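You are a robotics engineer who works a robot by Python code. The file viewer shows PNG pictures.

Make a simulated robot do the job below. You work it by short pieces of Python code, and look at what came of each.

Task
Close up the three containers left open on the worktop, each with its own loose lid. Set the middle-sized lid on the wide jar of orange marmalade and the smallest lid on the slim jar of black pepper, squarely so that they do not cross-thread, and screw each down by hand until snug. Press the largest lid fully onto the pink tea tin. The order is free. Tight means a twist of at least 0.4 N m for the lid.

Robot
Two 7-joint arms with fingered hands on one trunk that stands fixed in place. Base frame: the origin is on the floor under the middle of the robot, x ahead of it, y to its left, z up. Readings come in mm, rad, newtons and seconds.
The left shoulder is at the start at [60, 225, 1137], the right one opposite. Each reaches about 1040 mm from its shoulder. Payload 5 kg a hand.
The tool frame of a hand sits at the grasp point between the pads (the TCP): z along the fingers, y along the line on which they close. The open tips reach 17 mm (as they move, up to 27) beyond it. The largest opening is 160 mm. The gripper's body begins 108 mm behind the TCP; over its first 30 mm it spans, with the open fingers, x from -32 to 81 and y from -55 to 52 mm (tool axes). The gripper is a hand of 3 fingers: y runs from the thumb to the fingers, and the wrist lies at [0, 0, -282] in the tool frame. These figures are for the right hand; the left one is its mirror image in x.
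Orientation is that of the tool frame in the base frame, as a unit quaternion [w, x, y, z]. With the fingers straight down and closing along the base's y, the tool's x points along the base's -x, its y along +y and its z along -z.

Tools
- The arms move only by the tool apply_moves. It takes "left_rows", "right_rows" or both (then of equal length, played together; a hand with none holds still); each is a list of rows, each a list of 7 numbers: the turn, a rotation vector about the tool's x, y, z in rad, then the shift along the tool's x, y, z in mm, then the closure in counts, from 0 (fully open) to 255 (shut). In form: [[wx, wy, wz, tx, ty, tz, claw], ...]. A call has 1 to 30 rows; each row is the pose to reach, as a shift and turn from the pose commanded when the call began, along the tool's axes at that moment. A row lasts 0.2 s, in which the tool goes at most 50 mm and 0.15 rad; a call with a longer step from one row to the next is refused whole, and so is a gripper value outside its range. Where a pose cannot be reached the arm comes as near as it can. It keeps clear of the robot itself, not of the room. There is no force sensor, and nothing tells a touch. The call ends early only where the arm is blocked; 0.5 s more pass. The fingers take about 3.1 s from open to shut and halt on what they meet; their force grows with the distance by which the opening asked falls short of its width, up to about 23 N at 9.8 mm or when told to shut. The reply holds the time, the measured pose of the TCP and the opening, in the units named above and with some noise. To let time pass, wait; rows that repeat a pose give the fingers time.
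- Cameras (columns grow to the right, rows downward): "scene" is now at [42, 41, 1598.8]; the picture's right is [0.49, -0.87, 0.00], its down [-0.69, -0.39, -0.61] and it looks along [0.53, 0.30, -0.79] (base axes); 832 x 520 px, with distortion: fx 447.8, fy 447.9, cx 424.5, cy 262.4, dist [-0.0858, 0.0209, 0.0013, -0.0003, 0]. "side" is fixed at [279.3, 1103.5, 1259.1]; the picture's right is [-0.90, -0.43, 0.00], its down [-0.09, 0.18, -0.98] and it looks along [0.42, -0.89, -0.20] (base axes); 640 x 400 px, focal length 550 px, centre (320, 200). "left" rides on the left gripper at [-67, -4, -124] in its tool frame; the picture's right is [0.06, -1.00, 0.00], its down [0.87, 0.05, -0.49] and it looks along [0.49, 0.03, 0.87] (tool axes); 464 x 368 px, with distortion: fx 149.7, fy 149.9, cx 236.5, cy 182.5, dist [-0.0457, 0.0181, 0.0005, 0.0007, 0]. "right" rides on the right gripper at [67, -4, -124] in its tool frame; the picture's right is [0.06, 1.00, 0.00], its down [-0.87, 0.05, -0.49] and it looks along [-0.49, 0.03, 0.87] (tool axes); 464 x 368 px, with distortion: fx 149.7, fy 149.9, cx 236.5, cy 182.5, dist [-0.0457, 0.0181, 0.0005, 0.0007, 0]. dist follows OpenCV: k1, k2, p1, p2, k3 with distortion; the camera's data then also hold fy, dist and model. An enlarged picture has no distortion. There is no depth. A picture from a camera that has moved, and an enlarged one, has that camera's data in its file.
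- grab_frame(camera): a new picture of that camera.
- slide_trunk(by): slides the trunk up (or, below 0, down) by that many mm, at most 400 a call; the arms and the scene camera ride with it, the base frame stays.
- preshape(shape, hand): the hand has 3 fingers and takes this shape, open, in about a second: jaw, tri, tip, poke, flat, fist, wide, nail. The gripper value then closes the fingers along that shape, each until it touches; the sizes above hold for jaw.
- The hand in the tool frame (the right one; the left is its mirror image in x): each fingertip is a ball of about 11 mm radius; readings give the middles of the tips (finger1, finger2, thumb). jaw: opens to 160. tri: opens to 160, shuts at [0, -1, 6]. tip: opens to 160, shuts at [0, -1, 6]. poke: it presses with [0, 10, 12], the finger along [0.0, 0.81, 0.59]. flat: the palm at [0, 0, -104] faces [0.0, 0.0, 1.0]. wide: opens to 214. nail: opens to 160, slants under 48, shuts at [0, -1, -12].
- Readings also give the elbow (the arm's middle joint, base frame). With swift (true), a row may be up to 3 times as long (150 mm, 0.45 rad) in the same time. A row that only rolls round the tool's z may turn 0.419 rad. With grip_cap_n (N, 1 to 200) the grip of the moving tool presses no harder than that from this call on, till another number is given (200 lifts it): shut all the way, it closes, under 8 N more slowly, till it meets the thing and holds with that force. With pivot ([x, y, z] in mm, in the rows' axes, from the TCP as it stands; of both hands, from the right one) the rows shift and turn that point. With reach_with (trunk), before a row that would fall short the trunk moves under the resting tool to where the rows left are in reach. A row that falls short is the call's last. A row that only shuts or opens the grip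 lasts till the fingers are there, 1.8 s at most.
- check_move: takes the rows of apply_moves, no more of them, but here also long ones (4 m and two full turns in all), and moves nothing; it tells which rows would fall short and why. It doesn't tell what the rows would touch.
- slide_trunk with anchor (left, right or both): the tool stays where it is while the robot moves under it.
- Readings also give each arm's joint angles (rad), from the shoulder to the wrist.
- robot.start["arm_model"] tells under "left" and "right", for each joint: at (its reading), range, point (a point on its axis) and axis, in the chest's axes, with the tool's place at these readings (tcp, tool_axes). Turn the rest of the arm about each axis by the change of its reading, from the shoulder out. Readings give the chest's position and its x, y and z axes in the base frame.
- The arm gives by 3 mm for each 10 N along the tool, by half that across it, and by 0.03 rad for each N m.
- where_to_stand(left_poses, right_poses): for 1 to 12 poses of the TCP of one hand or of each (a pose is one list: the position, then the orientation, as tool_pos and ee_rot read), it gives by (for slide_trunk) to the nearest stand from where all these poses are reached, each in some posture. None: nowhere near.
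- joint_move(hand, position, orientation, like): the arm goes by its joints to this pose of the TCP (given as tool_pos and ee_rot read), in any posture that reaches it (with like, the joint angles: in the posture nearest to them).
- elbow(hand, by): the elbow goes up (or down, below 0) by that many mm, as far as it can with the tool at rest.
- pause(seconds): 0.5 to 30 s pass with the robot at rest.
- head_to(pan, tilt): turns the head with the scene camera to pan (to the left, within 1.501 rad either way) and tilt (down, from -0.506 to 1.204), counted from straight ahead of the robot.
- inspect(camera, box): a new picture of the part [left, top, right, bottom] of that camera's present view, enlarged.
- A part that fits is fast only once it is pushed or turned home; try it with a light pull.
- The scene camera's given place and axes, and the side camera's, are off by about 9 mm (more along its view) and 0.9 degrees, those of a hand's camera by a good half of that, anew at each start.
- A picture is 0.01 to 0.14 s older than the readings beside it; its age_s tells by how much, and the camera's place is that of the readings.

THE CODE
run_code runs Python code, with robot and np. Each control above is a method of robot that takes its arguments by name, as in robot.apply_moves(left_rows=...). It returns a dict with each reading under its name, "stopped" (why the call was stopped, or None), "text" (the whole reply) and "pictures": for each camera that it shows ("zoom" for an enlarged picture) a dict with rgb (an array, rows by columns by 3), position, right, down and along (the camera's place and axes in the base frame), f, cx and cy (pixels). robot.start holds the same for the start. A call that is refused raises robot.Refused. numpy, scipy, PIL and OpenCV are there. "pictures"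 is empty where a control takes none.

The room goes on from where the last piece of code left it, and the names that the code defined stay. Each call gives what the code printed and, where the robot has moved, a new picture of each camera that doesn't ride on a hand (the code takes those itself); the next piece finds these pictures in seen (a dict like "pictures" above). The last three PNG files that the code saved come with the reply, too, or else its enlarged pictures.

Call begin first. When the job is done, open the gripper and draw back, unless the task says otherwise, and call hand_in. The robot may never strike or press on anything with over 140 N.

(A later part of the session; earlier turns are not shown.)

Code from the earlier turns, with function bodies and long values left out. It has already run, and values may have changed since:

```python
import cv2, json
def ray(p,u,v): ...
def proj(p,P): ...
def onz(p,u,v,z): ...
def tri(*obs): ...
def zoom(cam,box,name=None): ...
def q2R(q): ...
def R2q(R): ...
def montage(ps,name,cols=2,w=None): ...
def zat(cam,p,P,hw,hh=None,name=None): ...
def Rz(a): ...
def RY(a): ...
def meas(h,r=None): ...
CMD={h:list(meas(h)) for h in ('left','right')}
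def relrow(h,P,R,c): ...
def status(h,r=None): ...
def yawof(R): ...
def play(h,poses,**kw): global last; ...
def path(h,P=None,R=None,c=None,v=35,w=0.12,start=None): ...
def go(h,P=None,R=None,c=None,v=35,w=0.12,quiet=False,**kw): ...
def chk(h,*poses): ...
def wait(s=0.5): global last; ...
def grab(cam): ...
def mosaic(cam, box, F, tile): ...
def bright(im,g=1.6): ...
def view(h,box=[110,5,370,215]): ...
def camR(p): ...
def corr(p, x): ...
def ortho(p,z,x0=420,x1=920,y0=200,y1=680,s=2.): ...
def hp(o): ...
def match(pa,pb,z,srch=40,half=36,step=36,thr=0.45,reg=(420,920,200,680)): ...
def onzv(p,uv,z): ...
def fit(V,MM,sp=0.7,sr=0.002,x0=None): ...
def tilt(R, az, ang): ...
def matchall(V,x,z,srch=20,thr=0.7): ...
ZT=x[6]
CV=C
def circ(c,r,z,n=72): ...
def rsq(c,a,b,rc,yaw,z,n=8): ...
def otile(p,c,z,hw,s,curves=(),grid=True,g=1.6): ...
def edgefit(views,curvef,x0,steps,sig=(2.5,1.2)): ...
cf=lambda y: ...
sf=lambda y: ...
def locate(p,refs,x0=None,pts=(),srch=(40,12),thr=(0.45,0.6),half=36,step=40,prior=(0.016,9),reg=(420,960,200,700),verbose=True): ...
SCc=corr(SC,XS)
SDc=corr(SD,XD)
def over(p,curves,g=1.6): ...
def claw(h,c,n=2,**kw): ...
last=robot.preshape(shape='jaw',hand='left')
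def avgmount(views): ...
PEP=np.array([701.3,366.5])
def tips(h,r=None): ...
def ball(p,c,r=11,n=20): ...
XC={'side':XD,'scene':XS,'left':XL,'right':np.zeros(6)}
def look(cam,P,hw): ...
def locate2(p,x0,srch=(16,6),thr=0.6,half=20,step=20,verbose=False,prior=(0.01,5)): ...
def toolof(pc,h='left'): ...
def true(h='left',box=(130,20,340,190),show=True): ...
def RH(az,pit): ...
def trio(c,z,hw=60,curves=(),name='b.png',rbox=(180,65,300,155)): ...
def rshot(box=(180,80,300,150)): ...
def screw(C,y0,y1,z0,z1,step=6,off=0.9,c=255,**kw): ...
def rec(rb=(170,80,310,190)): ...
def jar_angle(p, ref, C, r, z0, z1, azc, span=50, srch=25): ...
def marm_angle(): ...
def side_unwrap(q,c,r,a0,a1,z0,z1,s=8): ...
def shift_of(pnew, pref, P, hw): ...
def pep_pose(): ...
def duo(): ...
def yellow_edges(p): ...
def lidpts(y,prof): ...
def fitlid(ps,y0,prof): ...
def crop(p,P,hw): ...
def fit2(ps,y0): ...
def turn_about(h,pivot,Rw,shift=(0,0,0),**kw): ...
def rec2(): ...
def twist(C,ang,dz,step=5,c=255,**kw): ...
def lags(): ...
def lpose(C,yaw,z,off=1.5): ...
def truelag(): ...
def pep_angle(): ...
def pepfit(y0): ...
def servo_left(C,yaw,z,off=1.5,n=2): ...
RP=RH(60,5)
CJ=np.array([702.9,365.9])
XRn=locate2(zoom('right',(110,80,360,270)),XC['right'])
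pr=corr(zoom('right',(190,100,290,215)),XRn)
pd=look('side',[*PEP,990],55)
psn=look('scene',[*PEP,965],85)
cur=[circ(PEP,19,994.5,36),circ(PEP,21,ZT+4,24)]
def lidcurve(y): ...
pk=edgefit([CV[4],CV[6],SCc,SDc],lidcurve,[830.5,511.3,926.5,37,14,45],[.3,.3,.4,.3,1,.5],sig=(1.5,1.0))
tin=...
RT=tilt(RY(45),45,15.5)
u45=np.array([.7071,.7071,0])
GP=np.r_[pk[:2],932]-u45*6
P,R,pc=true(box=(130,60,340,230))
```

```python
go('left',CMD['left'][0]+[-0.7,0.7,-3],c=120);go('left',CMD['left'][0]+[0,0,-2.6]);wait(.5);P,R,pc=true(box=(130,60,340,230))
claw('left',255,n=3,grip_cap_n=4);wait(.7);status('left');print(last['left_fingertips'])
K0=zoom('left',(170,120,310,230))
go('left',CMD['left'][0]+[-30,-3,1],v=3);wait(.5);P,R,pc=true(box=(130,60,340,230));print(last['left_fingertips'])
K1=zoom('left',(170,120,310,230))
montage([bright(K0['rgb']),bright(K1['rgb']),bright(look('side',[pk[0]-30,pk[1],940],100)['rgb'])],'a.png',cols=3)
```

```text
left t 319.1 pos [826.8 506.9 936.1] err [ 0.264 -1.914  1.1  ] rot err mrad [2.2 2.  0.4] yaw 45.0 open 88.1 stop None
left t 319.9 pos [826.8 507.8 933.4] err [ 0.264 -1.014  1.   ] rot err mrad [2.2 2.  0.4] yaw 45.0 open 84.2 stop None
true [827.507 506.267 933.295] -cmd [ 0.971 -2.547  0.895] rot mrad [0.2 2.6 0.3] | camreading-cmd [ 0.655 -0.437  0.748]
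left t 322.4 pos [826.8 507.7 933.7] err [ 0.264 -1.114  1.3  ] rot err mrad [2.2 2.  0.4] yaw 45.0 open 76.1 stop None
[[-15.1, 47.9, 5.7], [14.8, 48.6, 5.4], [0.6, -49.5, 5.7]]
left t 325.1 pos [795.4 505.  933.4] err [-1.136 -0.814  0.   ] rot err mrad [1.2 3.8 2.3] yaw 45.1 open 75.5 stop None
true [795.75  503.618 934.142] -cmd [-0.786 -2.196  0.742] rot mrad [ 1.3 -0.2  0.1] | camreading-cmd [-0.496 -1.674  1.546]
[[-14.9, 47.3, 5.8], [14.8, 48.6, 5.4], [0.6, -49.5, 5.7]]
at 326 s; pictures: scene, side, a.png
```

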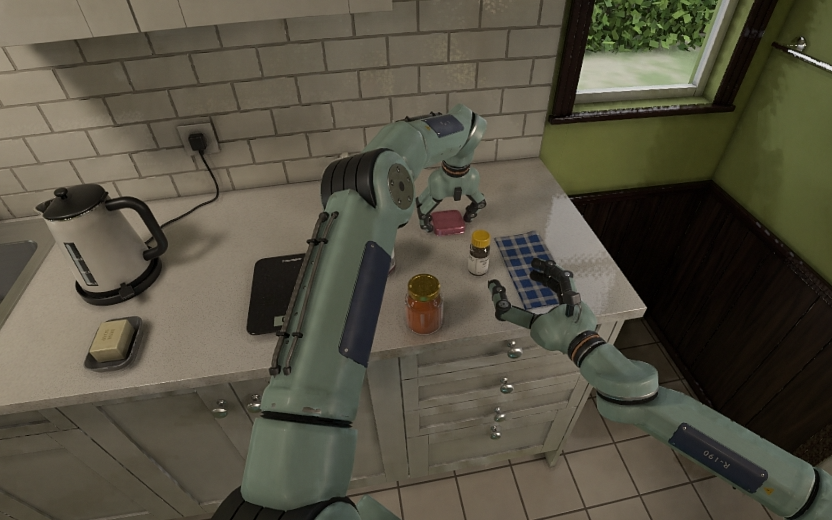

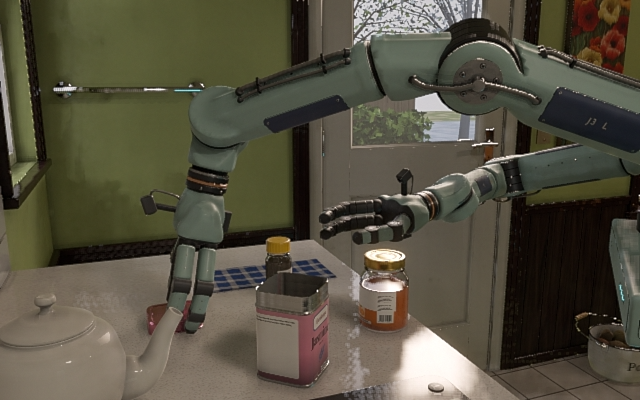

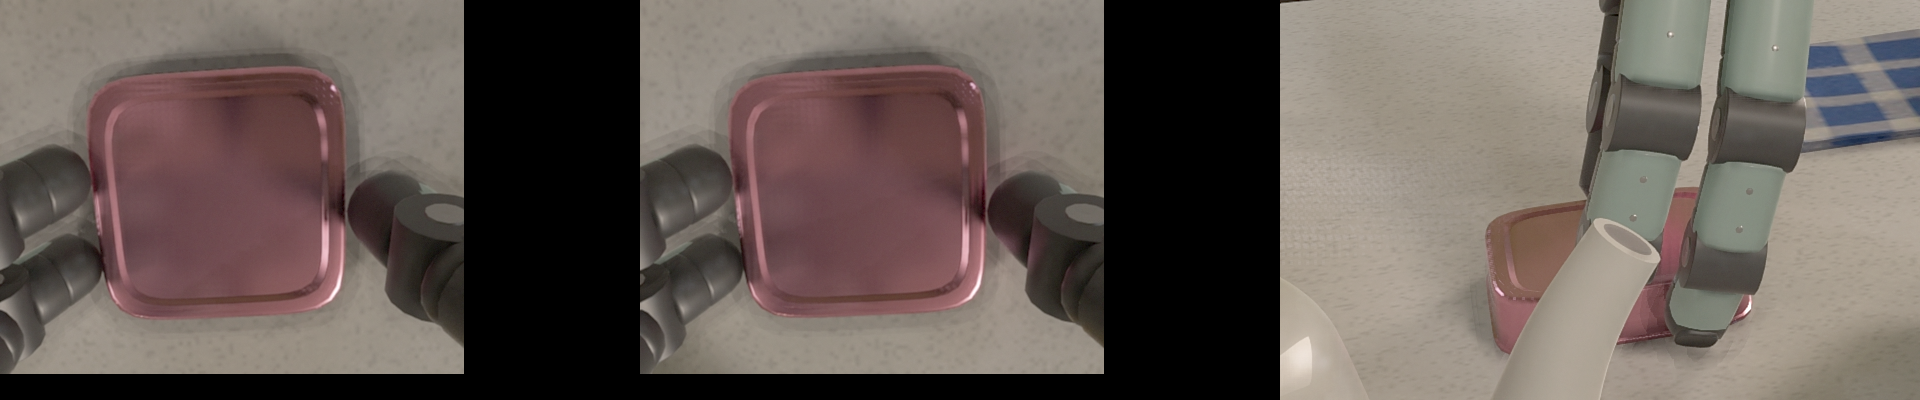

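```python
go('left',CMD['left'][0]+[-72,0,0],v=6);go('left',CMD['left'][0]+[0,0,-0.8]);wait(.5)
claw('left',100,n=4)
go('left',CMD['left'][0]+[0,0,25],v=8)
PK=pk[:2]+[-103,-3]
go('left',[*PK,955],RY(45),w=0.08);wait(.7)
P,R,pc=true();xl=locate2(zoom('left',(130,20,340,190)),XC['left'])
pl=corr(mosaic('left',[180,110,300,210],800,(80,64)),xl);pd=look('side',[*PK,925],70)
pk2=edgefit([pl],lambda y:rsq(y[:2],37.35,37.35,14.6,y[2],926.1),[*PK,45],[1,1,1],sig=(5,2,1.2));print(pk2)
montage([over(p,[rsq(pk2[:2],37.35,37.35,14.6,pk2[2],926.1)]) for p in (pl,pd)],'a.png')
```

```text
left t 328.4 pos [725.1 505.9 934.8] err [0.564 0.086 1.4  ] rot err mrad [1.7 1.8 4.1] yaw 45.2 open 75.2 stop None
left t 328.8 pos [725.4 505.9 934.4] err [0.864 0.086 1.8  ] rot err mrad [1.7 1.8 4.1] yaw 45.2 open 75.1 stop None
left t 332.4 pos [724.  504.1 957.2] err [-0.536 -1.714 -0.4  ] rot err mrad [-2.5  2.3  1.8] yaw 45.1 open 98.6 stop None
left t 333.7 pos [728.3 508.6 956.2] err [-0.179 -0.757  1.2  ] rot err mrad [-0.   0.  -1.4] yaw 44.9 open 98.6 stop None
true [728.777 507.752 955.554] -cmd [ 0.299 -1.605  0.554] rot mrad [ 1.2 -0.4 -0.2] | camreading-cmd [ 0.133 -0.353  1.295]
[730.514 509.426  43.546]
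at 334 s; pictures: scene, side, a.png
```

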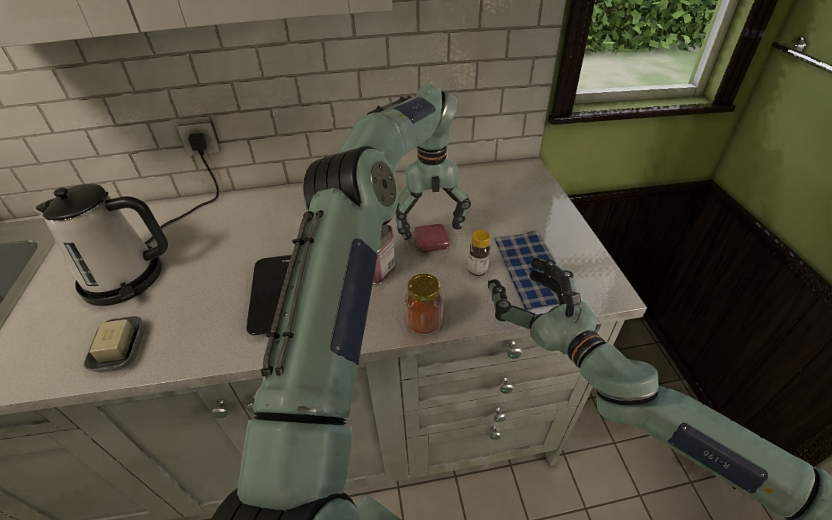

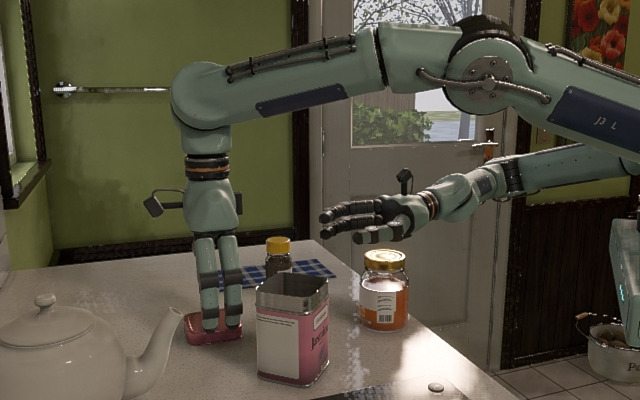

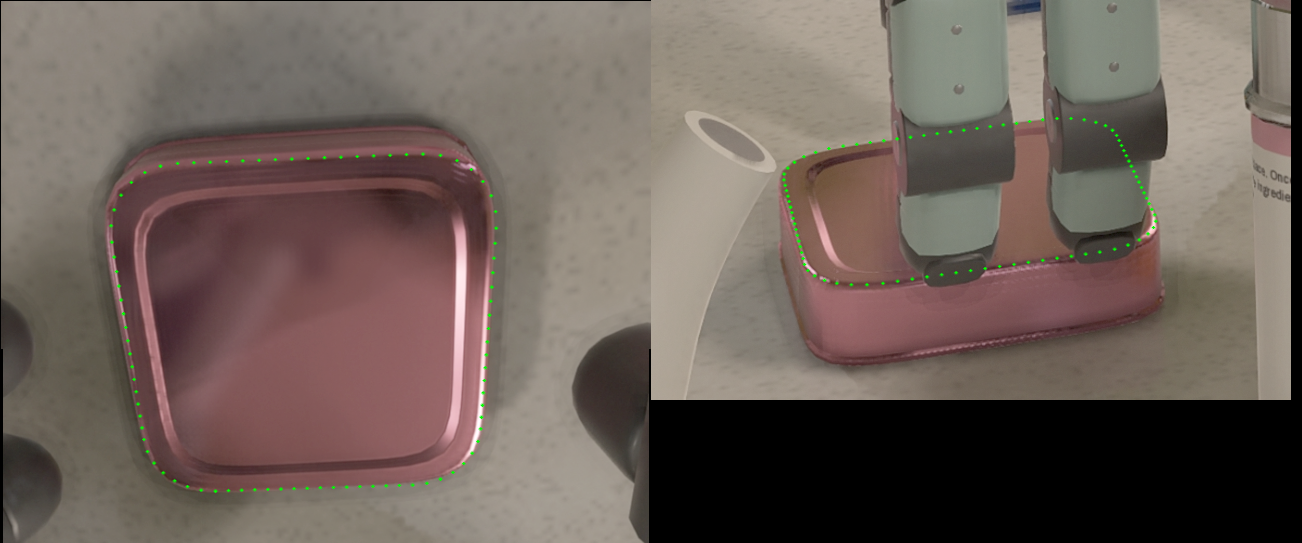

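```python
ERR=np.array([-0.3,1.6,0])
PK=np.array([730.2,509.8])
servo_left(PK,43.6,932,off=-0.3,n=2)
go('left',CMD['left'][0]+[0,0,-3.1],c=120);wait(.5);P,R,pc=true()
claw('left',255,n=3,grip_cap_n=5);wait(.3);claw('left',255,n=2,grip_cap_n=10);wait(.7);status('left');print(last['left_fingertips'])
Pk,Rk,pc=true();xl=locate2(zoom('left',(130,20,340,190)),XC['left'])
KB=[180,120,300,220]
K0=corr(mosaic('left',KB,800,(80,64)),xl);Pk,Rk=toolof(K0);pd0=look('side',[*PK,925],70)
go('left',CMD['left'][0]+[0,0,6],v=2);go('left',CMD['left'][0]+[0,0,14],v=5);wait(1)
K1=mosaic('left',KB,800,(80,64));print(last['left_fingertips'],last['left_opening'])
pd=look('side',[*PK,945],70)
montage([bright(K0['rgb']),bright(K1['rgb']),bright(pd0['rgb']),bright(pd['rgb'])],'a.png')
```

```text
miss [-0.892  0.519  0.054]
miss [-0.182 -0.253 -0.306]
left t 337.9 pos [728.7 510.5 929.4] err [-1.707 -0.702  0.543] rot err mrad [1.1 2.6 3.4] yaw 43.8 open 87.7 stop None
true [730.061 510.066 929.159] -cmd [-0.346 -1.136  0.302] rot mrad [0.2 2.4 1.1] | camreading-cmd [-0.572  0.176 -0.525]
Traceback (most recent call last):
  File "code67", line 6, in <module>
    claw('left',255,n=3,grip_cap_n=5);wait(.3);claw('left',255,n=2,grip_cap_n=10);wait(.7);status('left');print(last['left_fingertips'])
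                                      ~~~~^^^^
  File "code6", line 43, in wait
    last=robot.pause(seconds=s);return last
Refused: 0.3 is not a number from 0.5 to 30
at 339 s; pictures: scene, side, 1071_zoom.png, 1074_zoom.png, 1077_zoom.png
```

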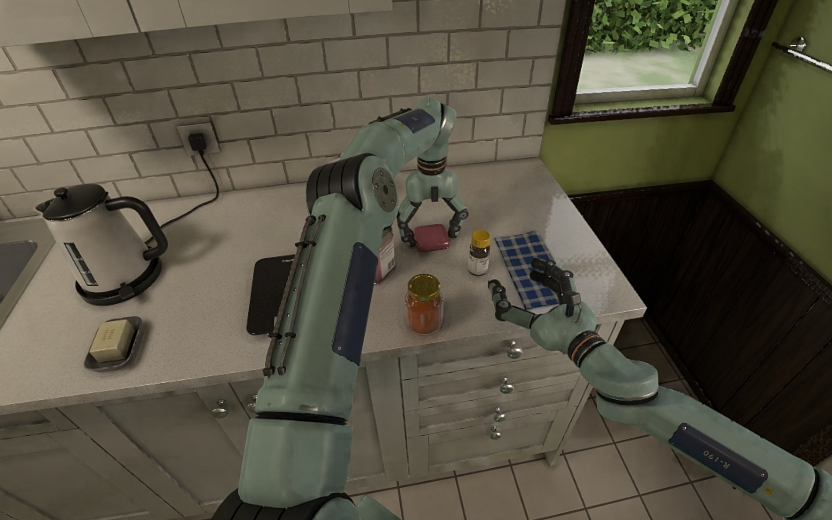

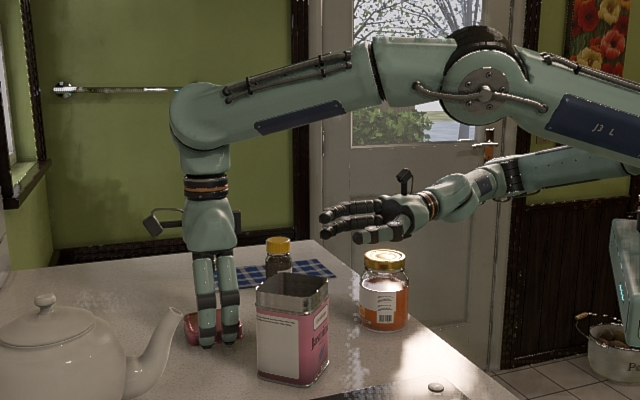

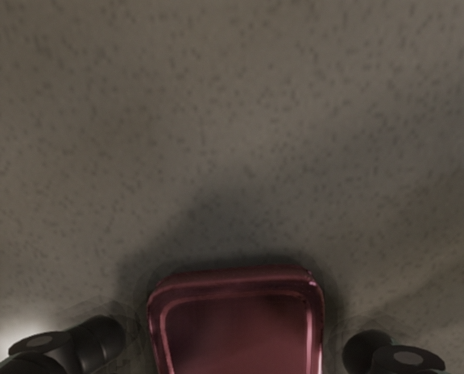

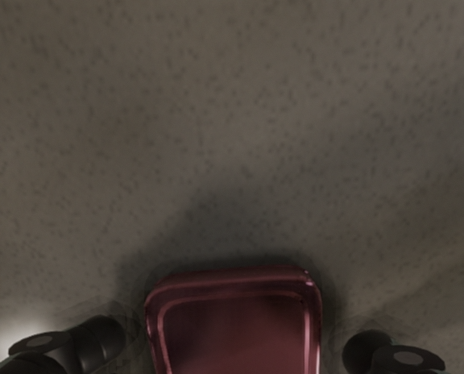

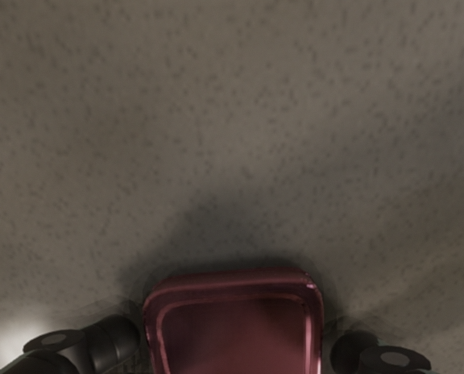

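```python
wait(.5);claw('left',255,n=2,grip_cap_n=12);wait(.7);status('left');print(last['left_fingertips'])
xl=locate2(zoom('left',(130,20,340,190)),XC['left'])
KB=[180,120,300,220]
K0=corr(mosaic('left',KB,800,(80,64)),xl);Pk,Rk=toolof(K0);pd0=look('side',[*PK,925],70);print(Pk,yawof(Rk))
go('left',CMD['left'][0]+[0,0,6],v=2);go('left',CMD['left'][0]+[0,0,14],v=5);wait(1)
K1=mosaic('left',KB,800,(80,64));print(last['left_fingertips'],last['left_opening'])
pd=look('side',[*PK,945],70)
montage([bright(K0['rgb']),bright(K1['rgb']),bright(pd0['rgb']),bright(pd['rgb'])],'a.png')
```

```text
left t 341.3 pos [728.9 510.6 929.2] err [-1.507 -0.602  0.343] rot err mrad [1.1 2.6 3.4] yaw 43.8 open 76.0 stop None
[[-14.7, 48.4, 6.9], [14.6, 47.4, 5.9], [0.3, -50.1, 4.7]]
[730.054 510.02  929.262] 43.67362591808552
left t 342.3 pos [729.6 511.  936.2] err [-0.807 -0.202  1.343] rot err mrad [1.9 0.7 3.4] yaw 43.8 open 76.0 stop None
left t 343.1 pos [730.1 511.6 948. ] err [-0.307  0.398 -0.857] rot err mrad [1.1 2.6 3.4] yaw 43.8 open 76.0 stop None
[[-14.7, 48.4, 6.9], [14.6, 47.4, 5.9], [0.3, -50.1, 4.7]] 76.0
at 344 s; pictures: scene, side, a.png
```

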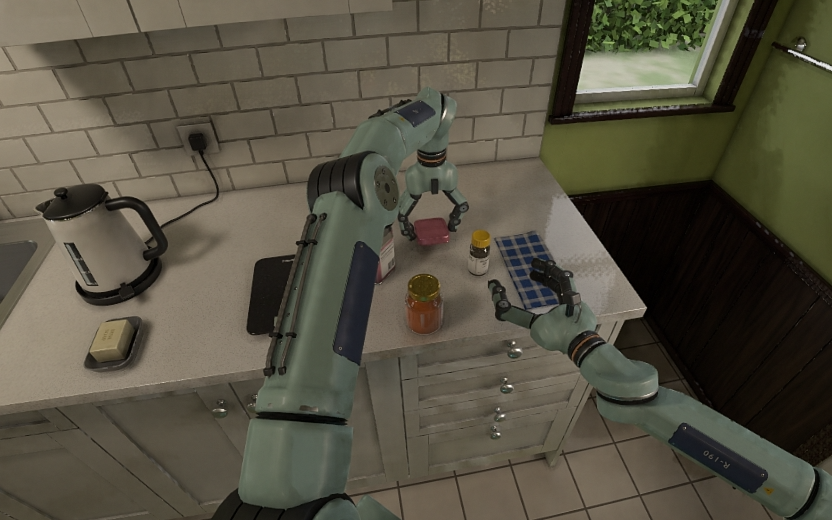

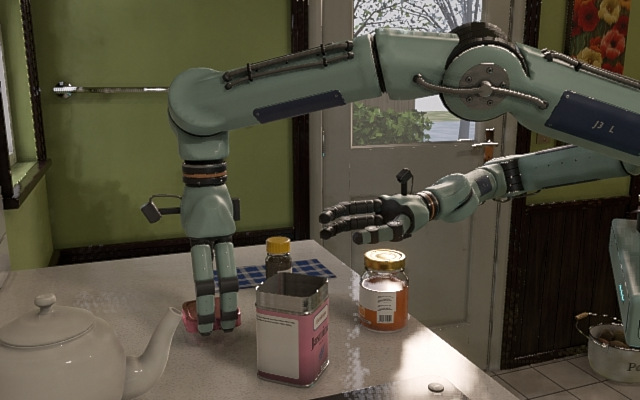

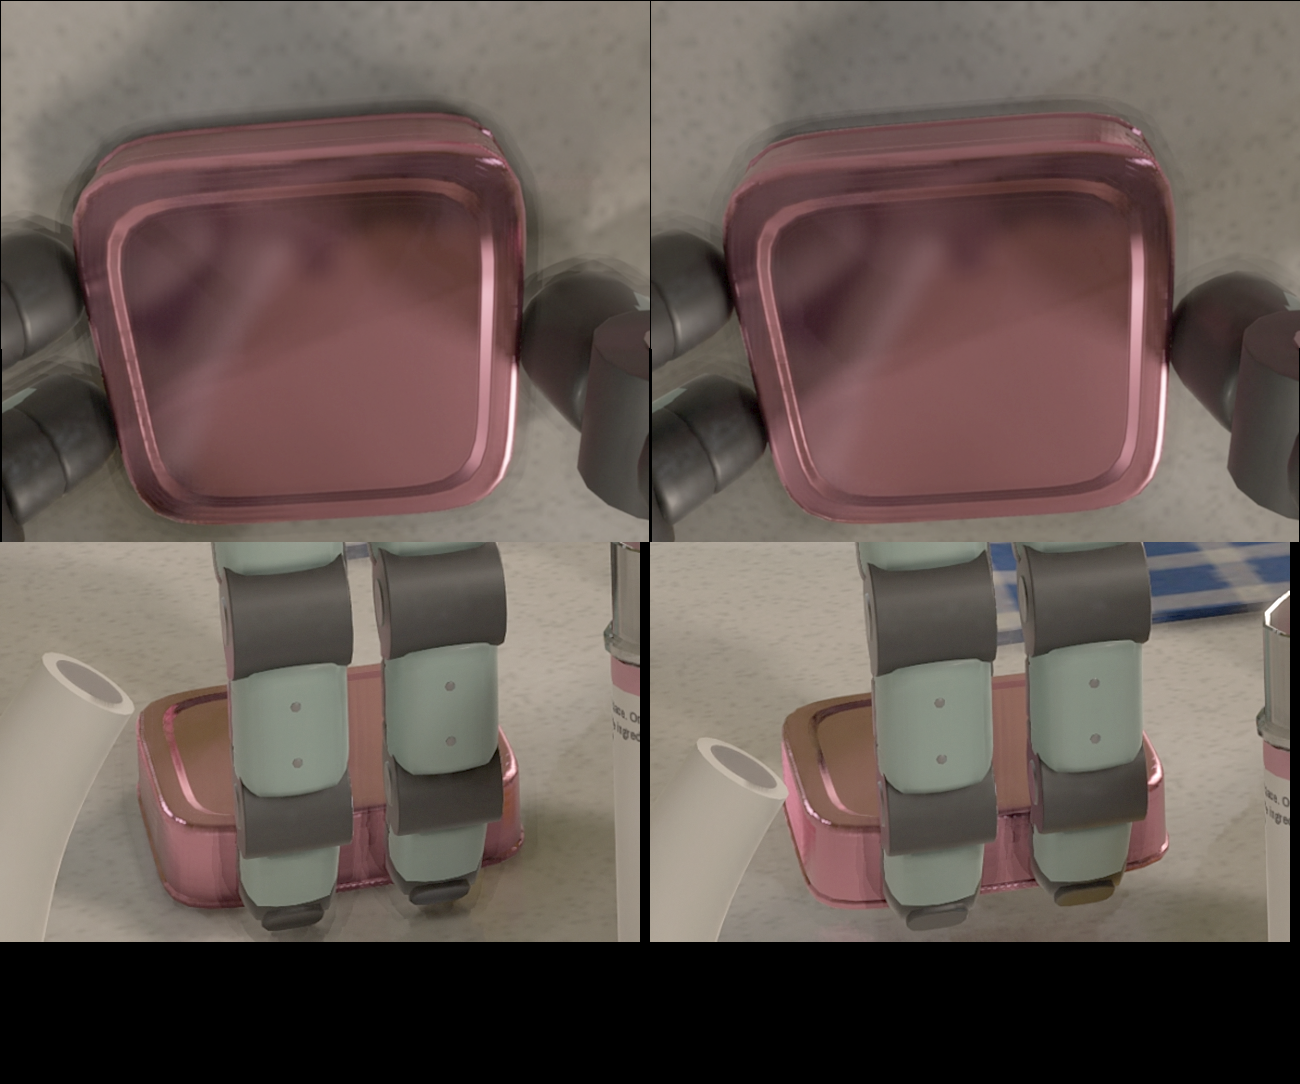

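```python
f1=edgefit([K0],lambda y:rsq(y[:2],y[3],y[4],y[5],y[2],925.3),[*PK,43.6,37.8,37.8,15],[.4,.4,.4,.3,.3,.5],sig=(2,1.2));print(f1)
f2=edgefit([K0],lambda y:rsq(y[:2],y[3],y[4],y[5],y[2],926.1),[*PK,43.6,32.8,32.8,10],[.4,.4,.4,.3,.3,.5],sig=(2,1.2));print(f2)
def otile_rot(p,c,z,yaw,hw,s,curves=()):
    a=np.arange(-hw,hw,1/s);X,Y=np.meshgrid(a,-a);Q=np.c_[X.ravel(),Y.ravel()]@Rz(yaw)[:2,:2].T+c[:2]
    uv=proj(p,np.c_[Q,np.full(len(Q),z)]).astype(np.float32)
    im=bright(cv2.remap(p['rgb'],uv[:,0].reshape(X.shape),uv[:,1].reshape(X.shape),cv2.INTER_CUBIC)).copy()
    for d,col in curves:
        for sg in (-1,1):
            u=int(round((hw+sg*d)*s))
            for k in range(0,im.shape[0],24): cv2.line(im,(u,k),(u,k+6),col,1);cv2.line(im,(k,u),(k+6,u),col,1)
    return im
montage([otile_rot(K0,PK,926.1,43.6,45,9,[(37.8,(0,255,0)),(32.8,(0,255,255))]),otile_rot(CV[7],tin[:2],tin[2],tin[5],45,9,[(36.3,(0,255,0))])],'a.png')
RW=RH(85,0)
chk('right',([560,200,1060],RH(70,3)),([400,250,1060],RW),([390,390,1030],RW))
```

```text
[730.325 509.819  44.141  38.311  37.772  16.476]
[729.968 509.841  44.556  32.977  32.859  13.477]
every row is in reach
right fingertips at the last pose, as now bent (base frame): [[436.0, 393.0, 1045.0], [436.0, 393.0, 1015.0], [342.0, 400.0, 1030.0]]
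at 344 s; pictures: scene, side, a.png
```

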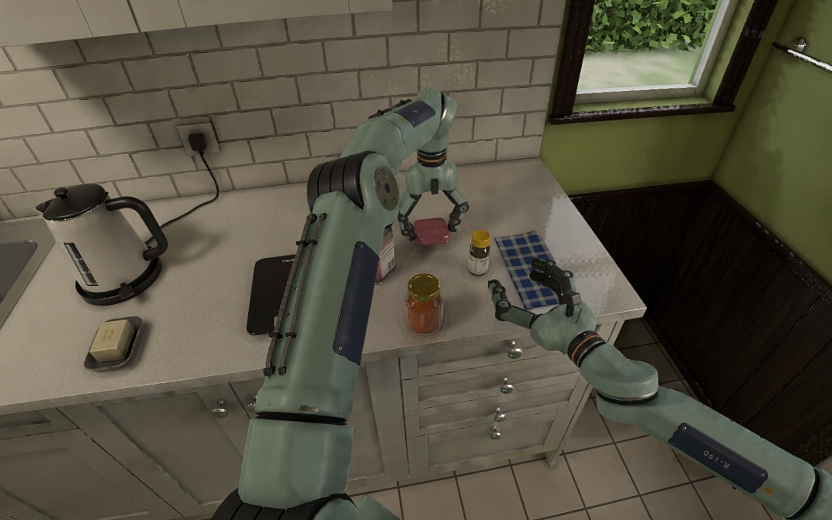

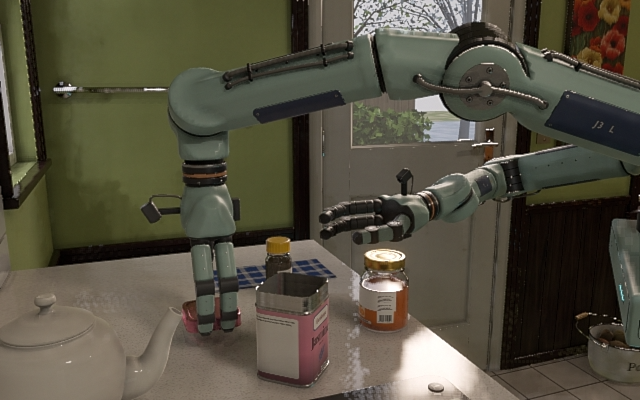

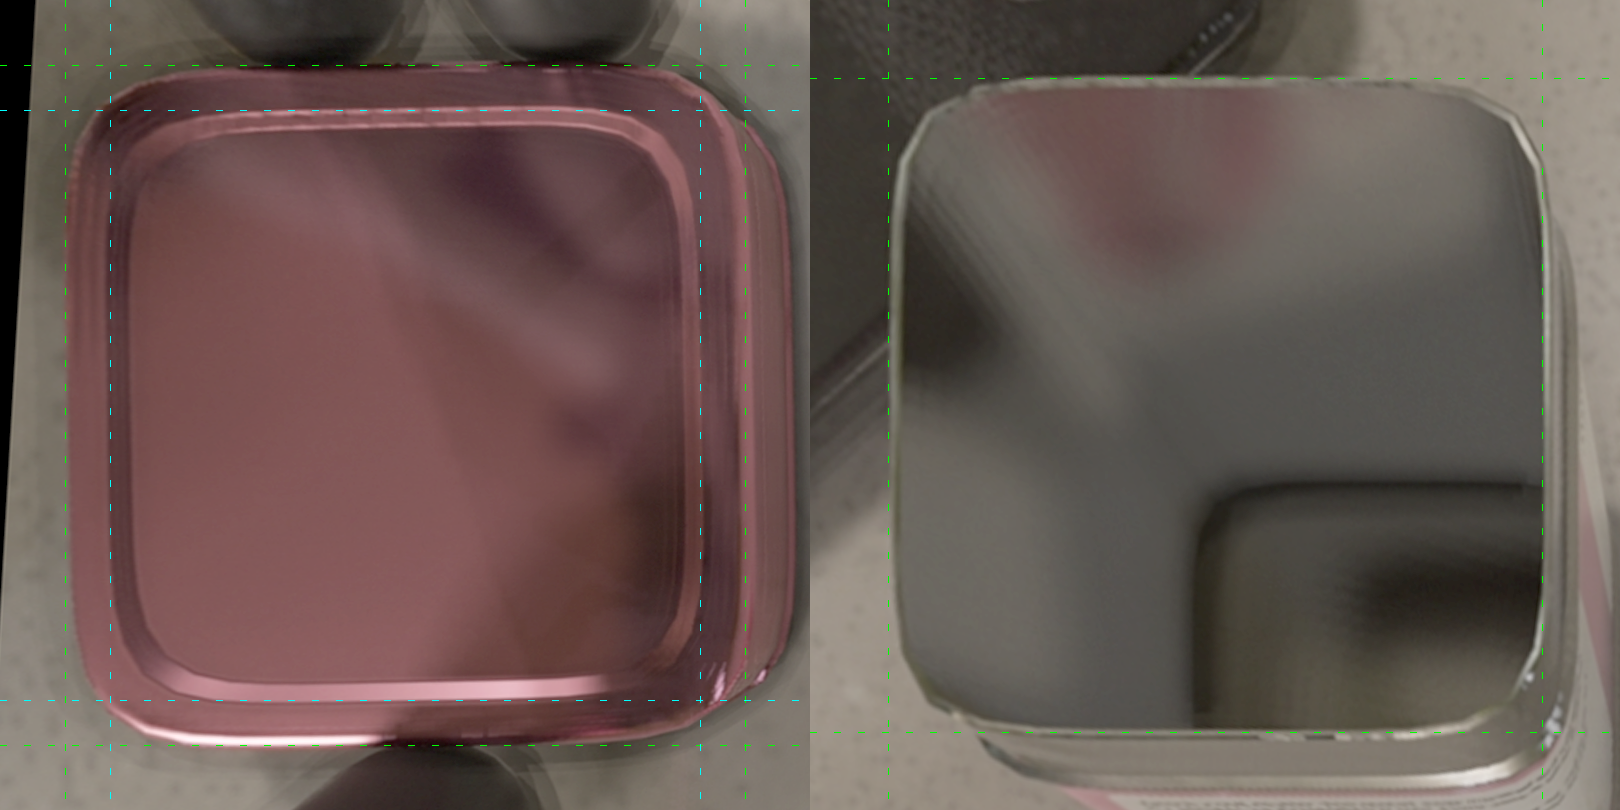

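```python
TIN=np.array([573.3,558.05]);TY=3.25
LID_T=np.eye(4);LID_T[:3,:3]=Rk.T@Rz(44.3);LID_T[:3,3]=Rk.T@(np.array([730.1,509.9,ZT])-Pk)
go('left',[730,510,1052],v=15)
go('left',[650,520,1055],RY(TY+90-0.65),v=15,w=0.1)
go('left',[*TIN,1052],v=12);print(last['left_joint angles'],last['left_elbow'])
go('right',[560,200,1060],RH(70,3),c=200,v=25)
go('right',[400,250,1060],RW,v=25)
go('right',[390,385,1030],RW,v=20);wait(.7)
def lidpose():
    P,R,pc=true(show=False);Lp=P+R@LID_T[:3,3];LR=R@LID_T[:3,:3]
    yw=np.degrees(np.arctan2(LR[1,0],LR[0,0]));print('lid bottom centre',Lp,'off',Lp[:2]-TIN,'yaw-tin %.2f'%(yw-90-TY),'tilt deg',np.degrees([-LR[1,2],LR[0,2]]),'dz %.2f'%(P[2]-CMD['left'][0][2]))
    return Lp,LR
def lidrings(Lp,LR): return [rsq([0,0],38.1,38.1,16,0,0)@LR.T+Lp,rsq([0,0],37.6,37.6,16,0,16.8)@LR.T+Lp]
Lp,LR=lidpose()
XRn=locate2(zoom('right',(170,90,400,270)),XC['right'],verbose=True)
def tinviews(z=1022):
    p0=corr(grab('right'),XRn);u,v=proj(p0,[*TIN,z])[0]
    return corr(zoom('right',(u-40,v-32,u+40,v+32)),XRn),look('side',[*TIN,z],62)
pr,pd=tinviews()
cur=lidrings(Lp,LR)+[rsq(TIN,36.4,36.4,15,TY,1021.8)]
montage([cv2.resize(over(p,cur),None,fx=1.4,fy=1.4,interpolation=cv2.INTER_CUBIC) for p in (pr,pd)],'a.png')
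```

```text
left t 346.0 pos [ 730.6  509.3 1051.8] err [ 0.6 -0.7 -0.2] rot err mrad [-0.7  1.9  3.4] yaw 43.8 open 76.0 stop None
left t 348.2 pos [ 648.   519.2 1055.3] err [-2.  -0.8  0.3] rot err mrad [ 0.1 -2.8  2.7] yaw 92.8 open 76.0 stop None
left t 350.2 pos [ 571.9  557.8 1051.8] err [-1.4  -0.25 -0.2 ] rot err mrad [ 1.4 -1.4  1.3] yaw 92.7 open 76.0 stop None
[0.436, 0.464, -0.017, 1.337, -0.737, 1.419, 2.428] [254.7, 428.4, 1426.7]
right t 351.7 pos [ 559.4  203.1 1060.1] err [-0.6  3.1  0.1] rot err mrad [ 4.5 -1.  -3.8] yaw -110.9 open 35.9 stop None
right t 353.7 pos [ 401.9  250.2 1059.4] err [ 1.9  0.2 -0.6] rot err mrad [-0.1 -2.  -0.8] yaw -2.5 open 35.9 stop None
right t 355.5 pos [ 389.2  386.  1031.3] err [-0.8  1.   1.3] rot err mrad [-0.1 -2.   3.2] yaw -2.4 open 35.9 stop None
lid bottom centre [ 572.683  558.855 1030.698] off [-0.617  0.805] yaw-tin -0.07 tilt deg [ 0.238 -0.114] dz -0.68
n 92 res 0.04 [-0.473  3.127 -1.81 ] [ 0.031 -0.073  0.133]
at 356 s; pictures: scene, side, a.png
```

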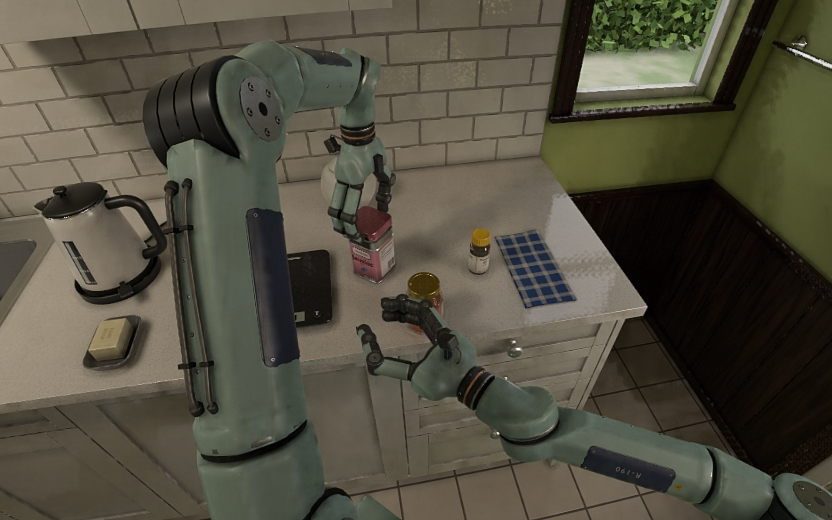

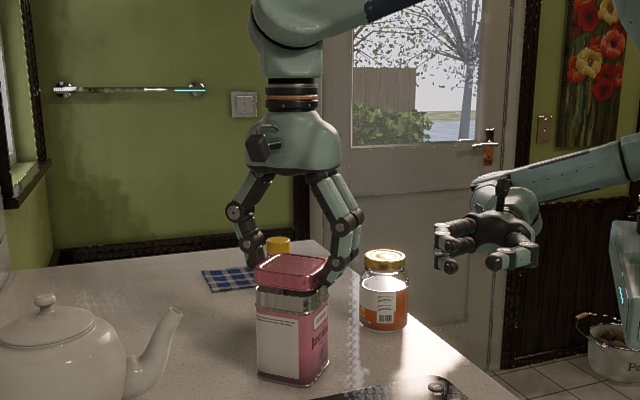

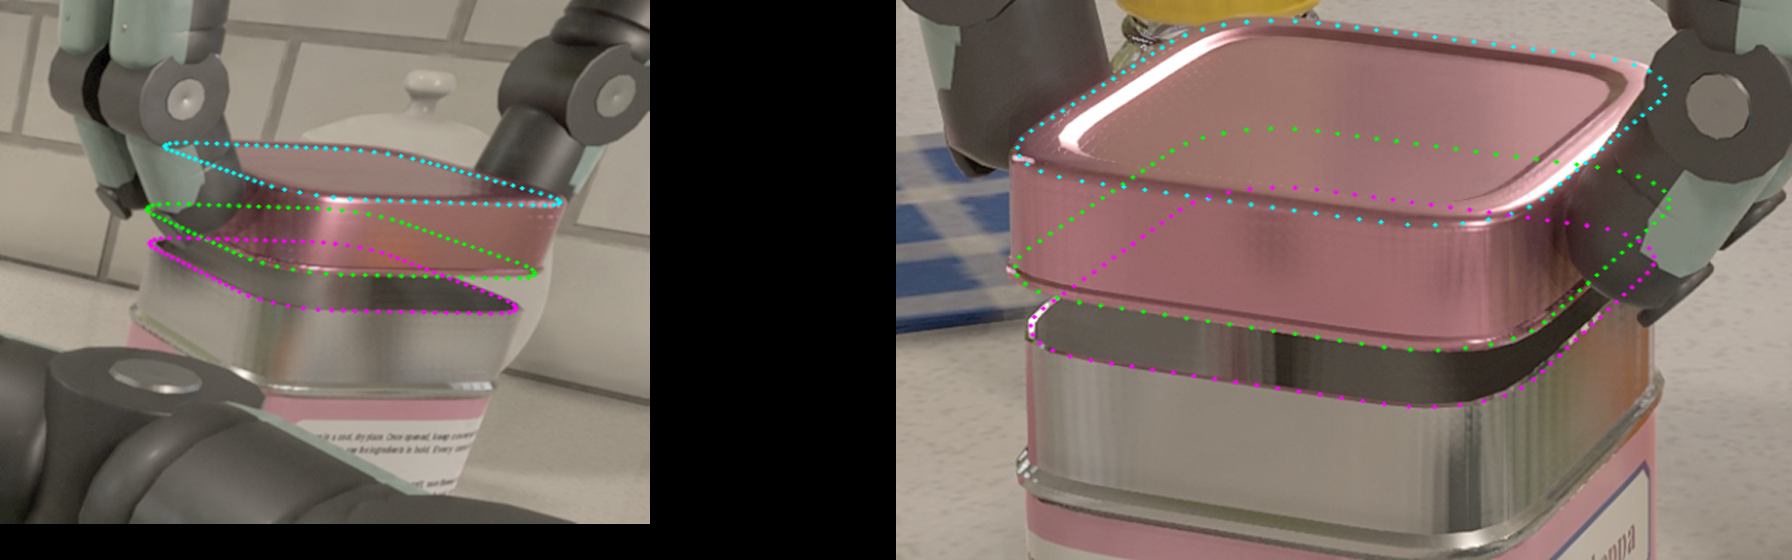

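```python
go('left',CMD['left'][0]+[0.6,-0.8,-6.5],v=2,quiet=True);wait(.5);Lp,LR=lidpose()
for k in range(3):
    e=TIN-Lp[:2]
    if np.abs(e).max()<0.3: break
    go('left',CMD['left'][0]+[*(0.8*e),0],quiet=True);wait(.5);Lp,LR=lidpose()
ims=[]
for dz in (2.2,2,2):
    go('left',CMD['left'][0]+[0,0,-dz],v=1.2,quiet=True);wait(.5);Lp,LR=lidpose()
    pr,pd=tinviews(1018);ims+=[bright(pr['rgb']),bright(pd['rgb'])]
montage(ims[::2]+ims[1::2],'a.png',cols=3)
```

```text
lid bottom centre [ 576.248  557.107 1024.009] off [ 2.948 -0.943] yaw-tin -0.08 tilt deg [ 0.237 -0.123] dz -0.87
lid bottom centre [ 573.817  557.11  1024.632] off [ 0.517 -0.94 ] yaw-tin -0.08 tilt deg [ 0.241 -0.143] dz -0.24
lid bottom centre [ 572.889  559.049 1025.434] off [-0.411  0.999] yaw-tin -0.08 tilt deg [ 0.216 -0.123] dz 0.56
lid bottom centre [ 572.878  558.908 1025.335] off [-0.422  0.858] yaw-tin -0.07 tilt deg [ 0.245 -0.129] dz 0.46
lid bottom centre [ 572.115  558.576 1023.049] off [-1.185  0.526] yaw-tin -0.08 tilt deg [ 0.224 -0.12 ] dz 0.37
lid bottom centre [ 571.377  558.203 1021.851] off [-1.923  0.153] yaw-tin -0.08 tilt deg [ 0.232 -0.145] dz 1.17
lid bottom centre [ 571.953  558.096 1020.853] off [-1.347  0.046] yaw-tin -0.08 tilt deg [ 0.21  -0.289] dz 2.18
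at 364 s; pictures: scene, side, a.png
```

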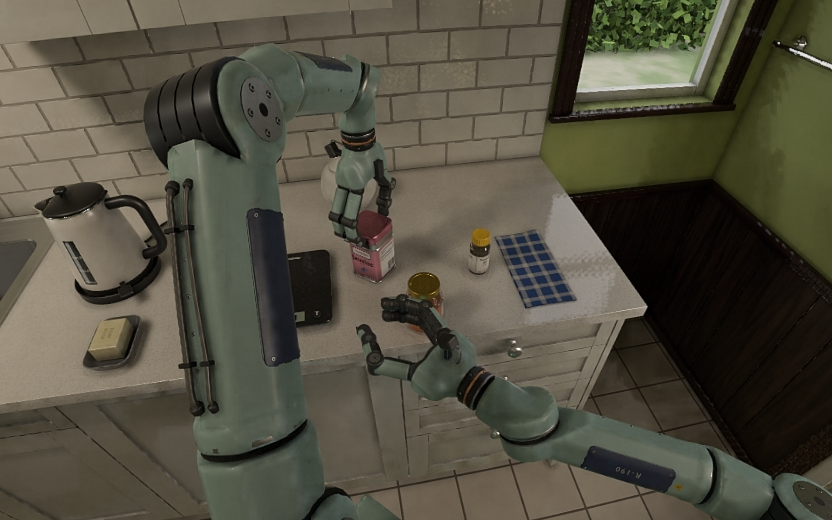

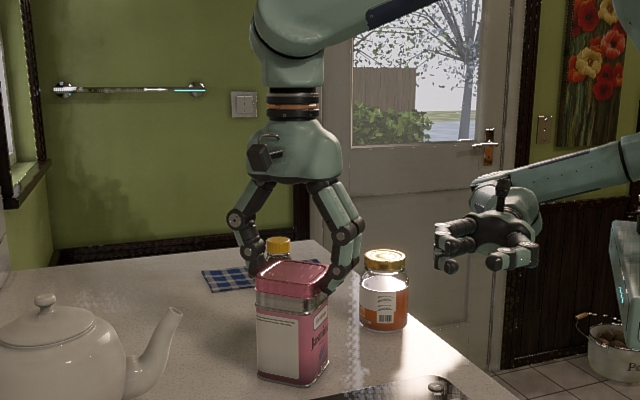

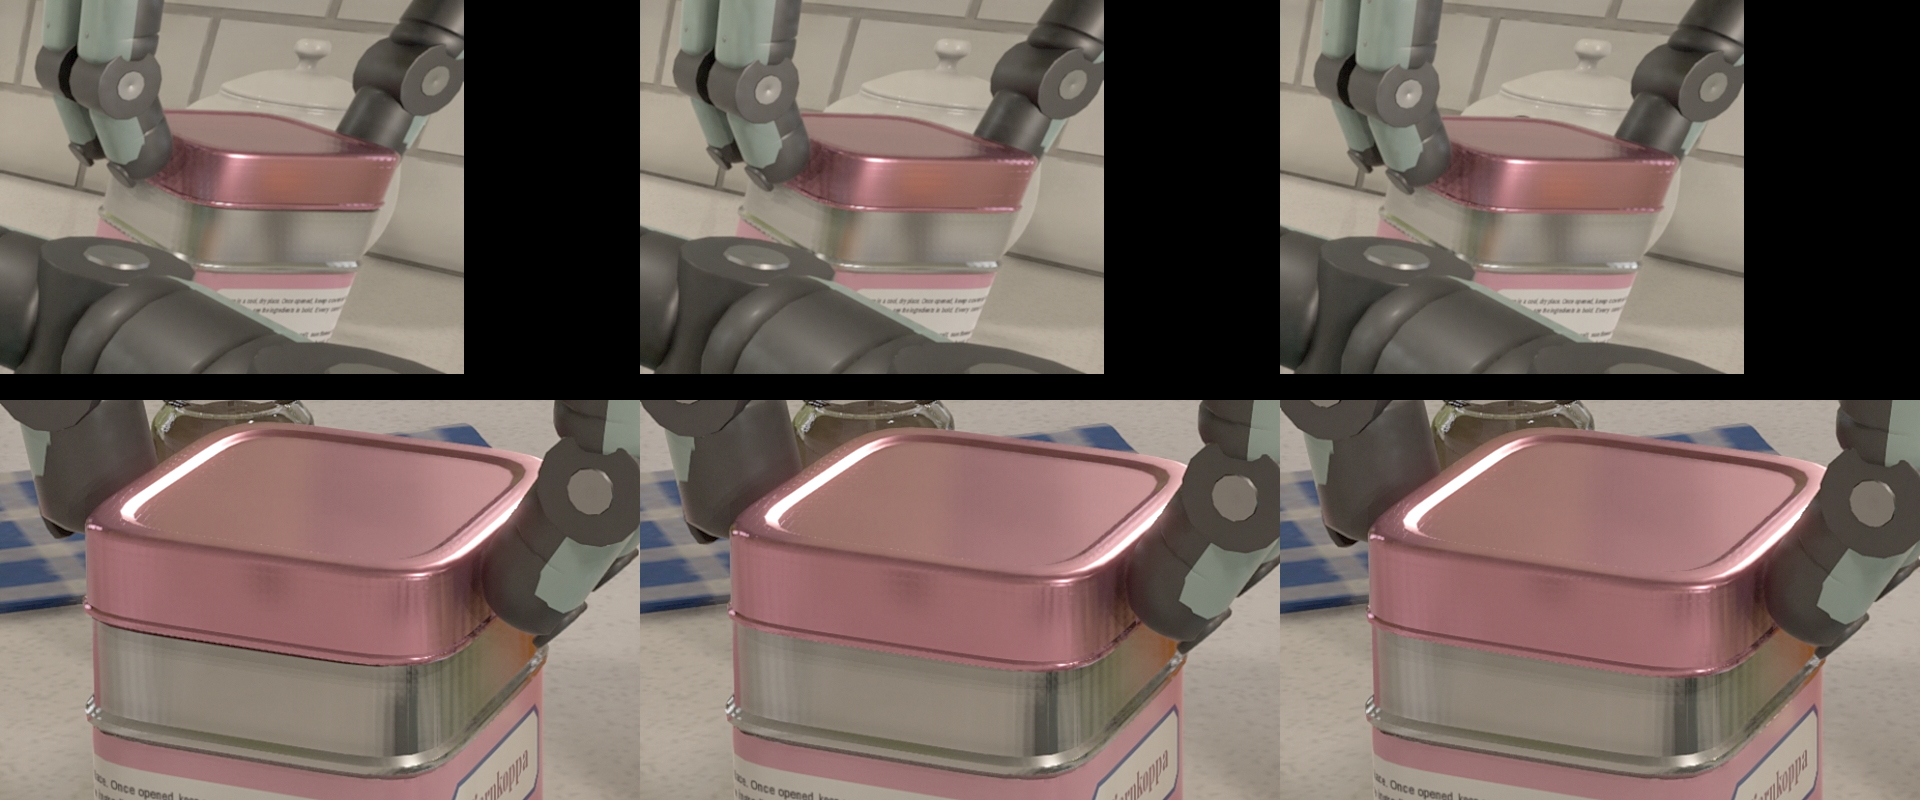

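```python
go('left',CMD['left'][0]+[0,0,1.7],quiet=True);wait(.5);Lp,LR=lidpose()
ims=[]
for k in range(4):
    e=TIN-Lp[:2]
    if np.abs(e).max()<0.35: break
    go('left',CMD['left'][0]+[*(0.75*e),0],quiet=True);wait(.5);Lp,LR=lidpose()
pr,pd=tinviews(1018);ims+=[bright(pr['rgb']),bright(pd['rgb'])]
for dz in (1.5,1.5):
    go('left',CMD['left'][0]+[0,0,-dz],v=1.5,quiet=True);wait(.5);Lp,LR=lidpose()
    pr,pd=tinviews(1018);ims+=[bright(pr['rgb']),bright(pd['rgb'])]
montage(ims[::2]+ims[1::2],'a.png',cols=3)
```

```text
lid bottom centre [ 571.95   558.147 1021.147] off [-1.35   0.097] yaw-tin -0.09 tilt deg [ 0.188 -0.176] dz 0.77
lid bottom centre [ 573.595  557.745 1020.842] off [ 0.295 -0.305] yaw-tin -0.09 tilt deg [ 0.224 -0.121] dz 0.47
lid bottom centre [ 573.051  557.393 1018.631] off [-0.249 -0.657] yaw-tin -0.09 tilt deg [ 0.258 -0.171] dz -0.25
lid bottom centre [ 572.416  557.056 1017.326] off [-0.884 -0.994] yaw-tin -0.09 tilt deg [ 0.248 -0.159] dz -0.05
at 368 s; pictures: scene, side, a.png
```

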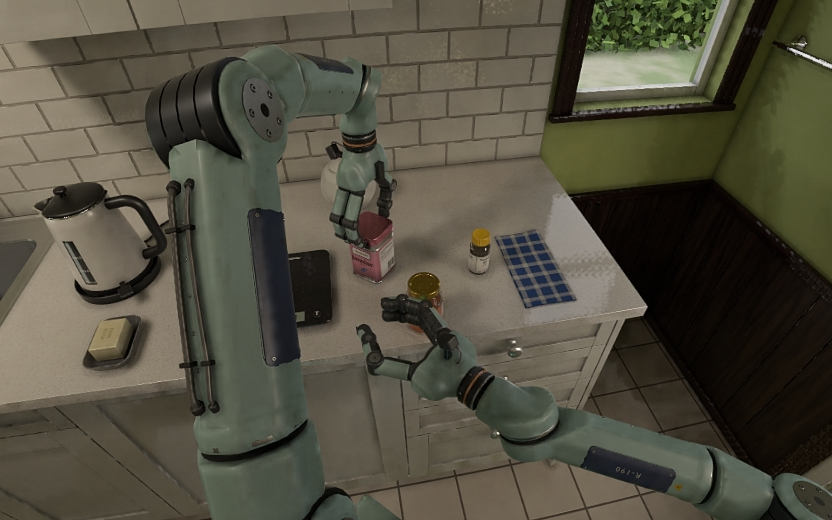

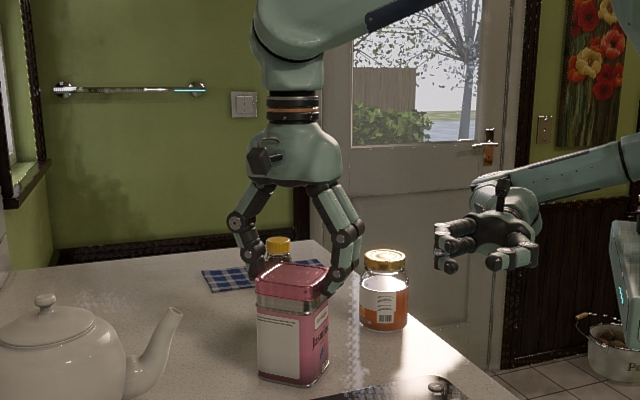

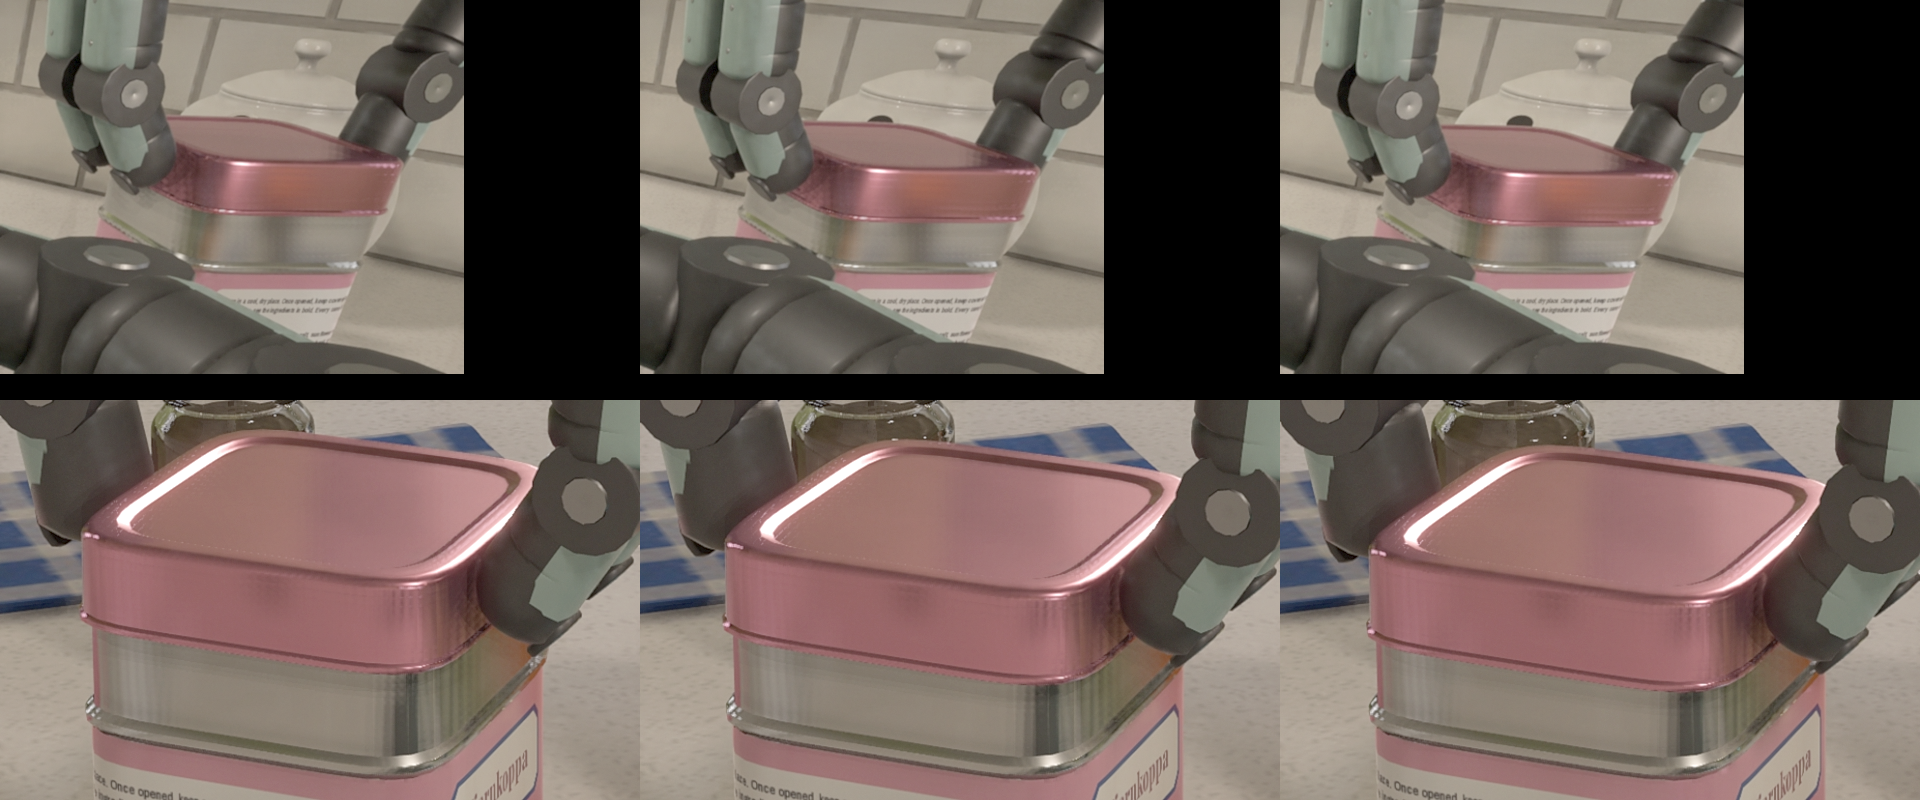

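```python
ims=[]
go('left',CMD['left'][0]+[0.6,0.7,-1],quiet=True)
for k in range(6):
    go('left',CMD['left'][0]+[0,0,-2.2],v=1.2,quiet=True);wait(.5);Lp,LR=lidpose()
    pd=look('side',[*TIN,1014],62);ims.append(bright(pd['rgb']))
    P,R=meas('left')
    if Lp[2]+20.6-CMD['left'][0][2]>3.5: break
print(last['left_fingertips'],last['left_opening'])
montage(ims,'a.png',cols=3)
```

```text
lid bottom centre [ 573.944  558.437 1014.009] off [0.644 0.387] yaw-tin -0.09 tilt deg [ 0.239 -0.138] dz -0.17
lid bottom centre [ 573.386  558.377 1012.108] off [0.086 0.327] yaw-tin -0.08 tilt deg [ 0.238 -0.128] dz 0.13
lid bottom centre [ 574.687  559.217 1009.144] off [1.387 1.167] yaw-tin -0.08 tilt deg [ 0.207 -0.1  ] dz -0.63
lid bottom centre [ 573.615  558.681 1007.278] off [0.315 0.631] yaw-tin -0.08 tilt deg [ 0.221 -0.12 ] dz -0.30
lid bottom centre [ 572.812  558.171 1006.496] off [-0.488  0.121] yaw-tin -0.08 tilt deg [ 0.196 -0.046] dz 1.12
lid bottom centre [ 573.214  558.3   1005.911] off [-0.086  0.25 ] yaw-tin -0.06 tilt deg [ 0.237 -0.029] dz 2.74
[[-15.7, 49.1, 5.7], [14.6, 47.4, 5.9], [0.5, -50.0, 3.7]] 76.3
at 375 s; pictures: scene, side, a.png
```

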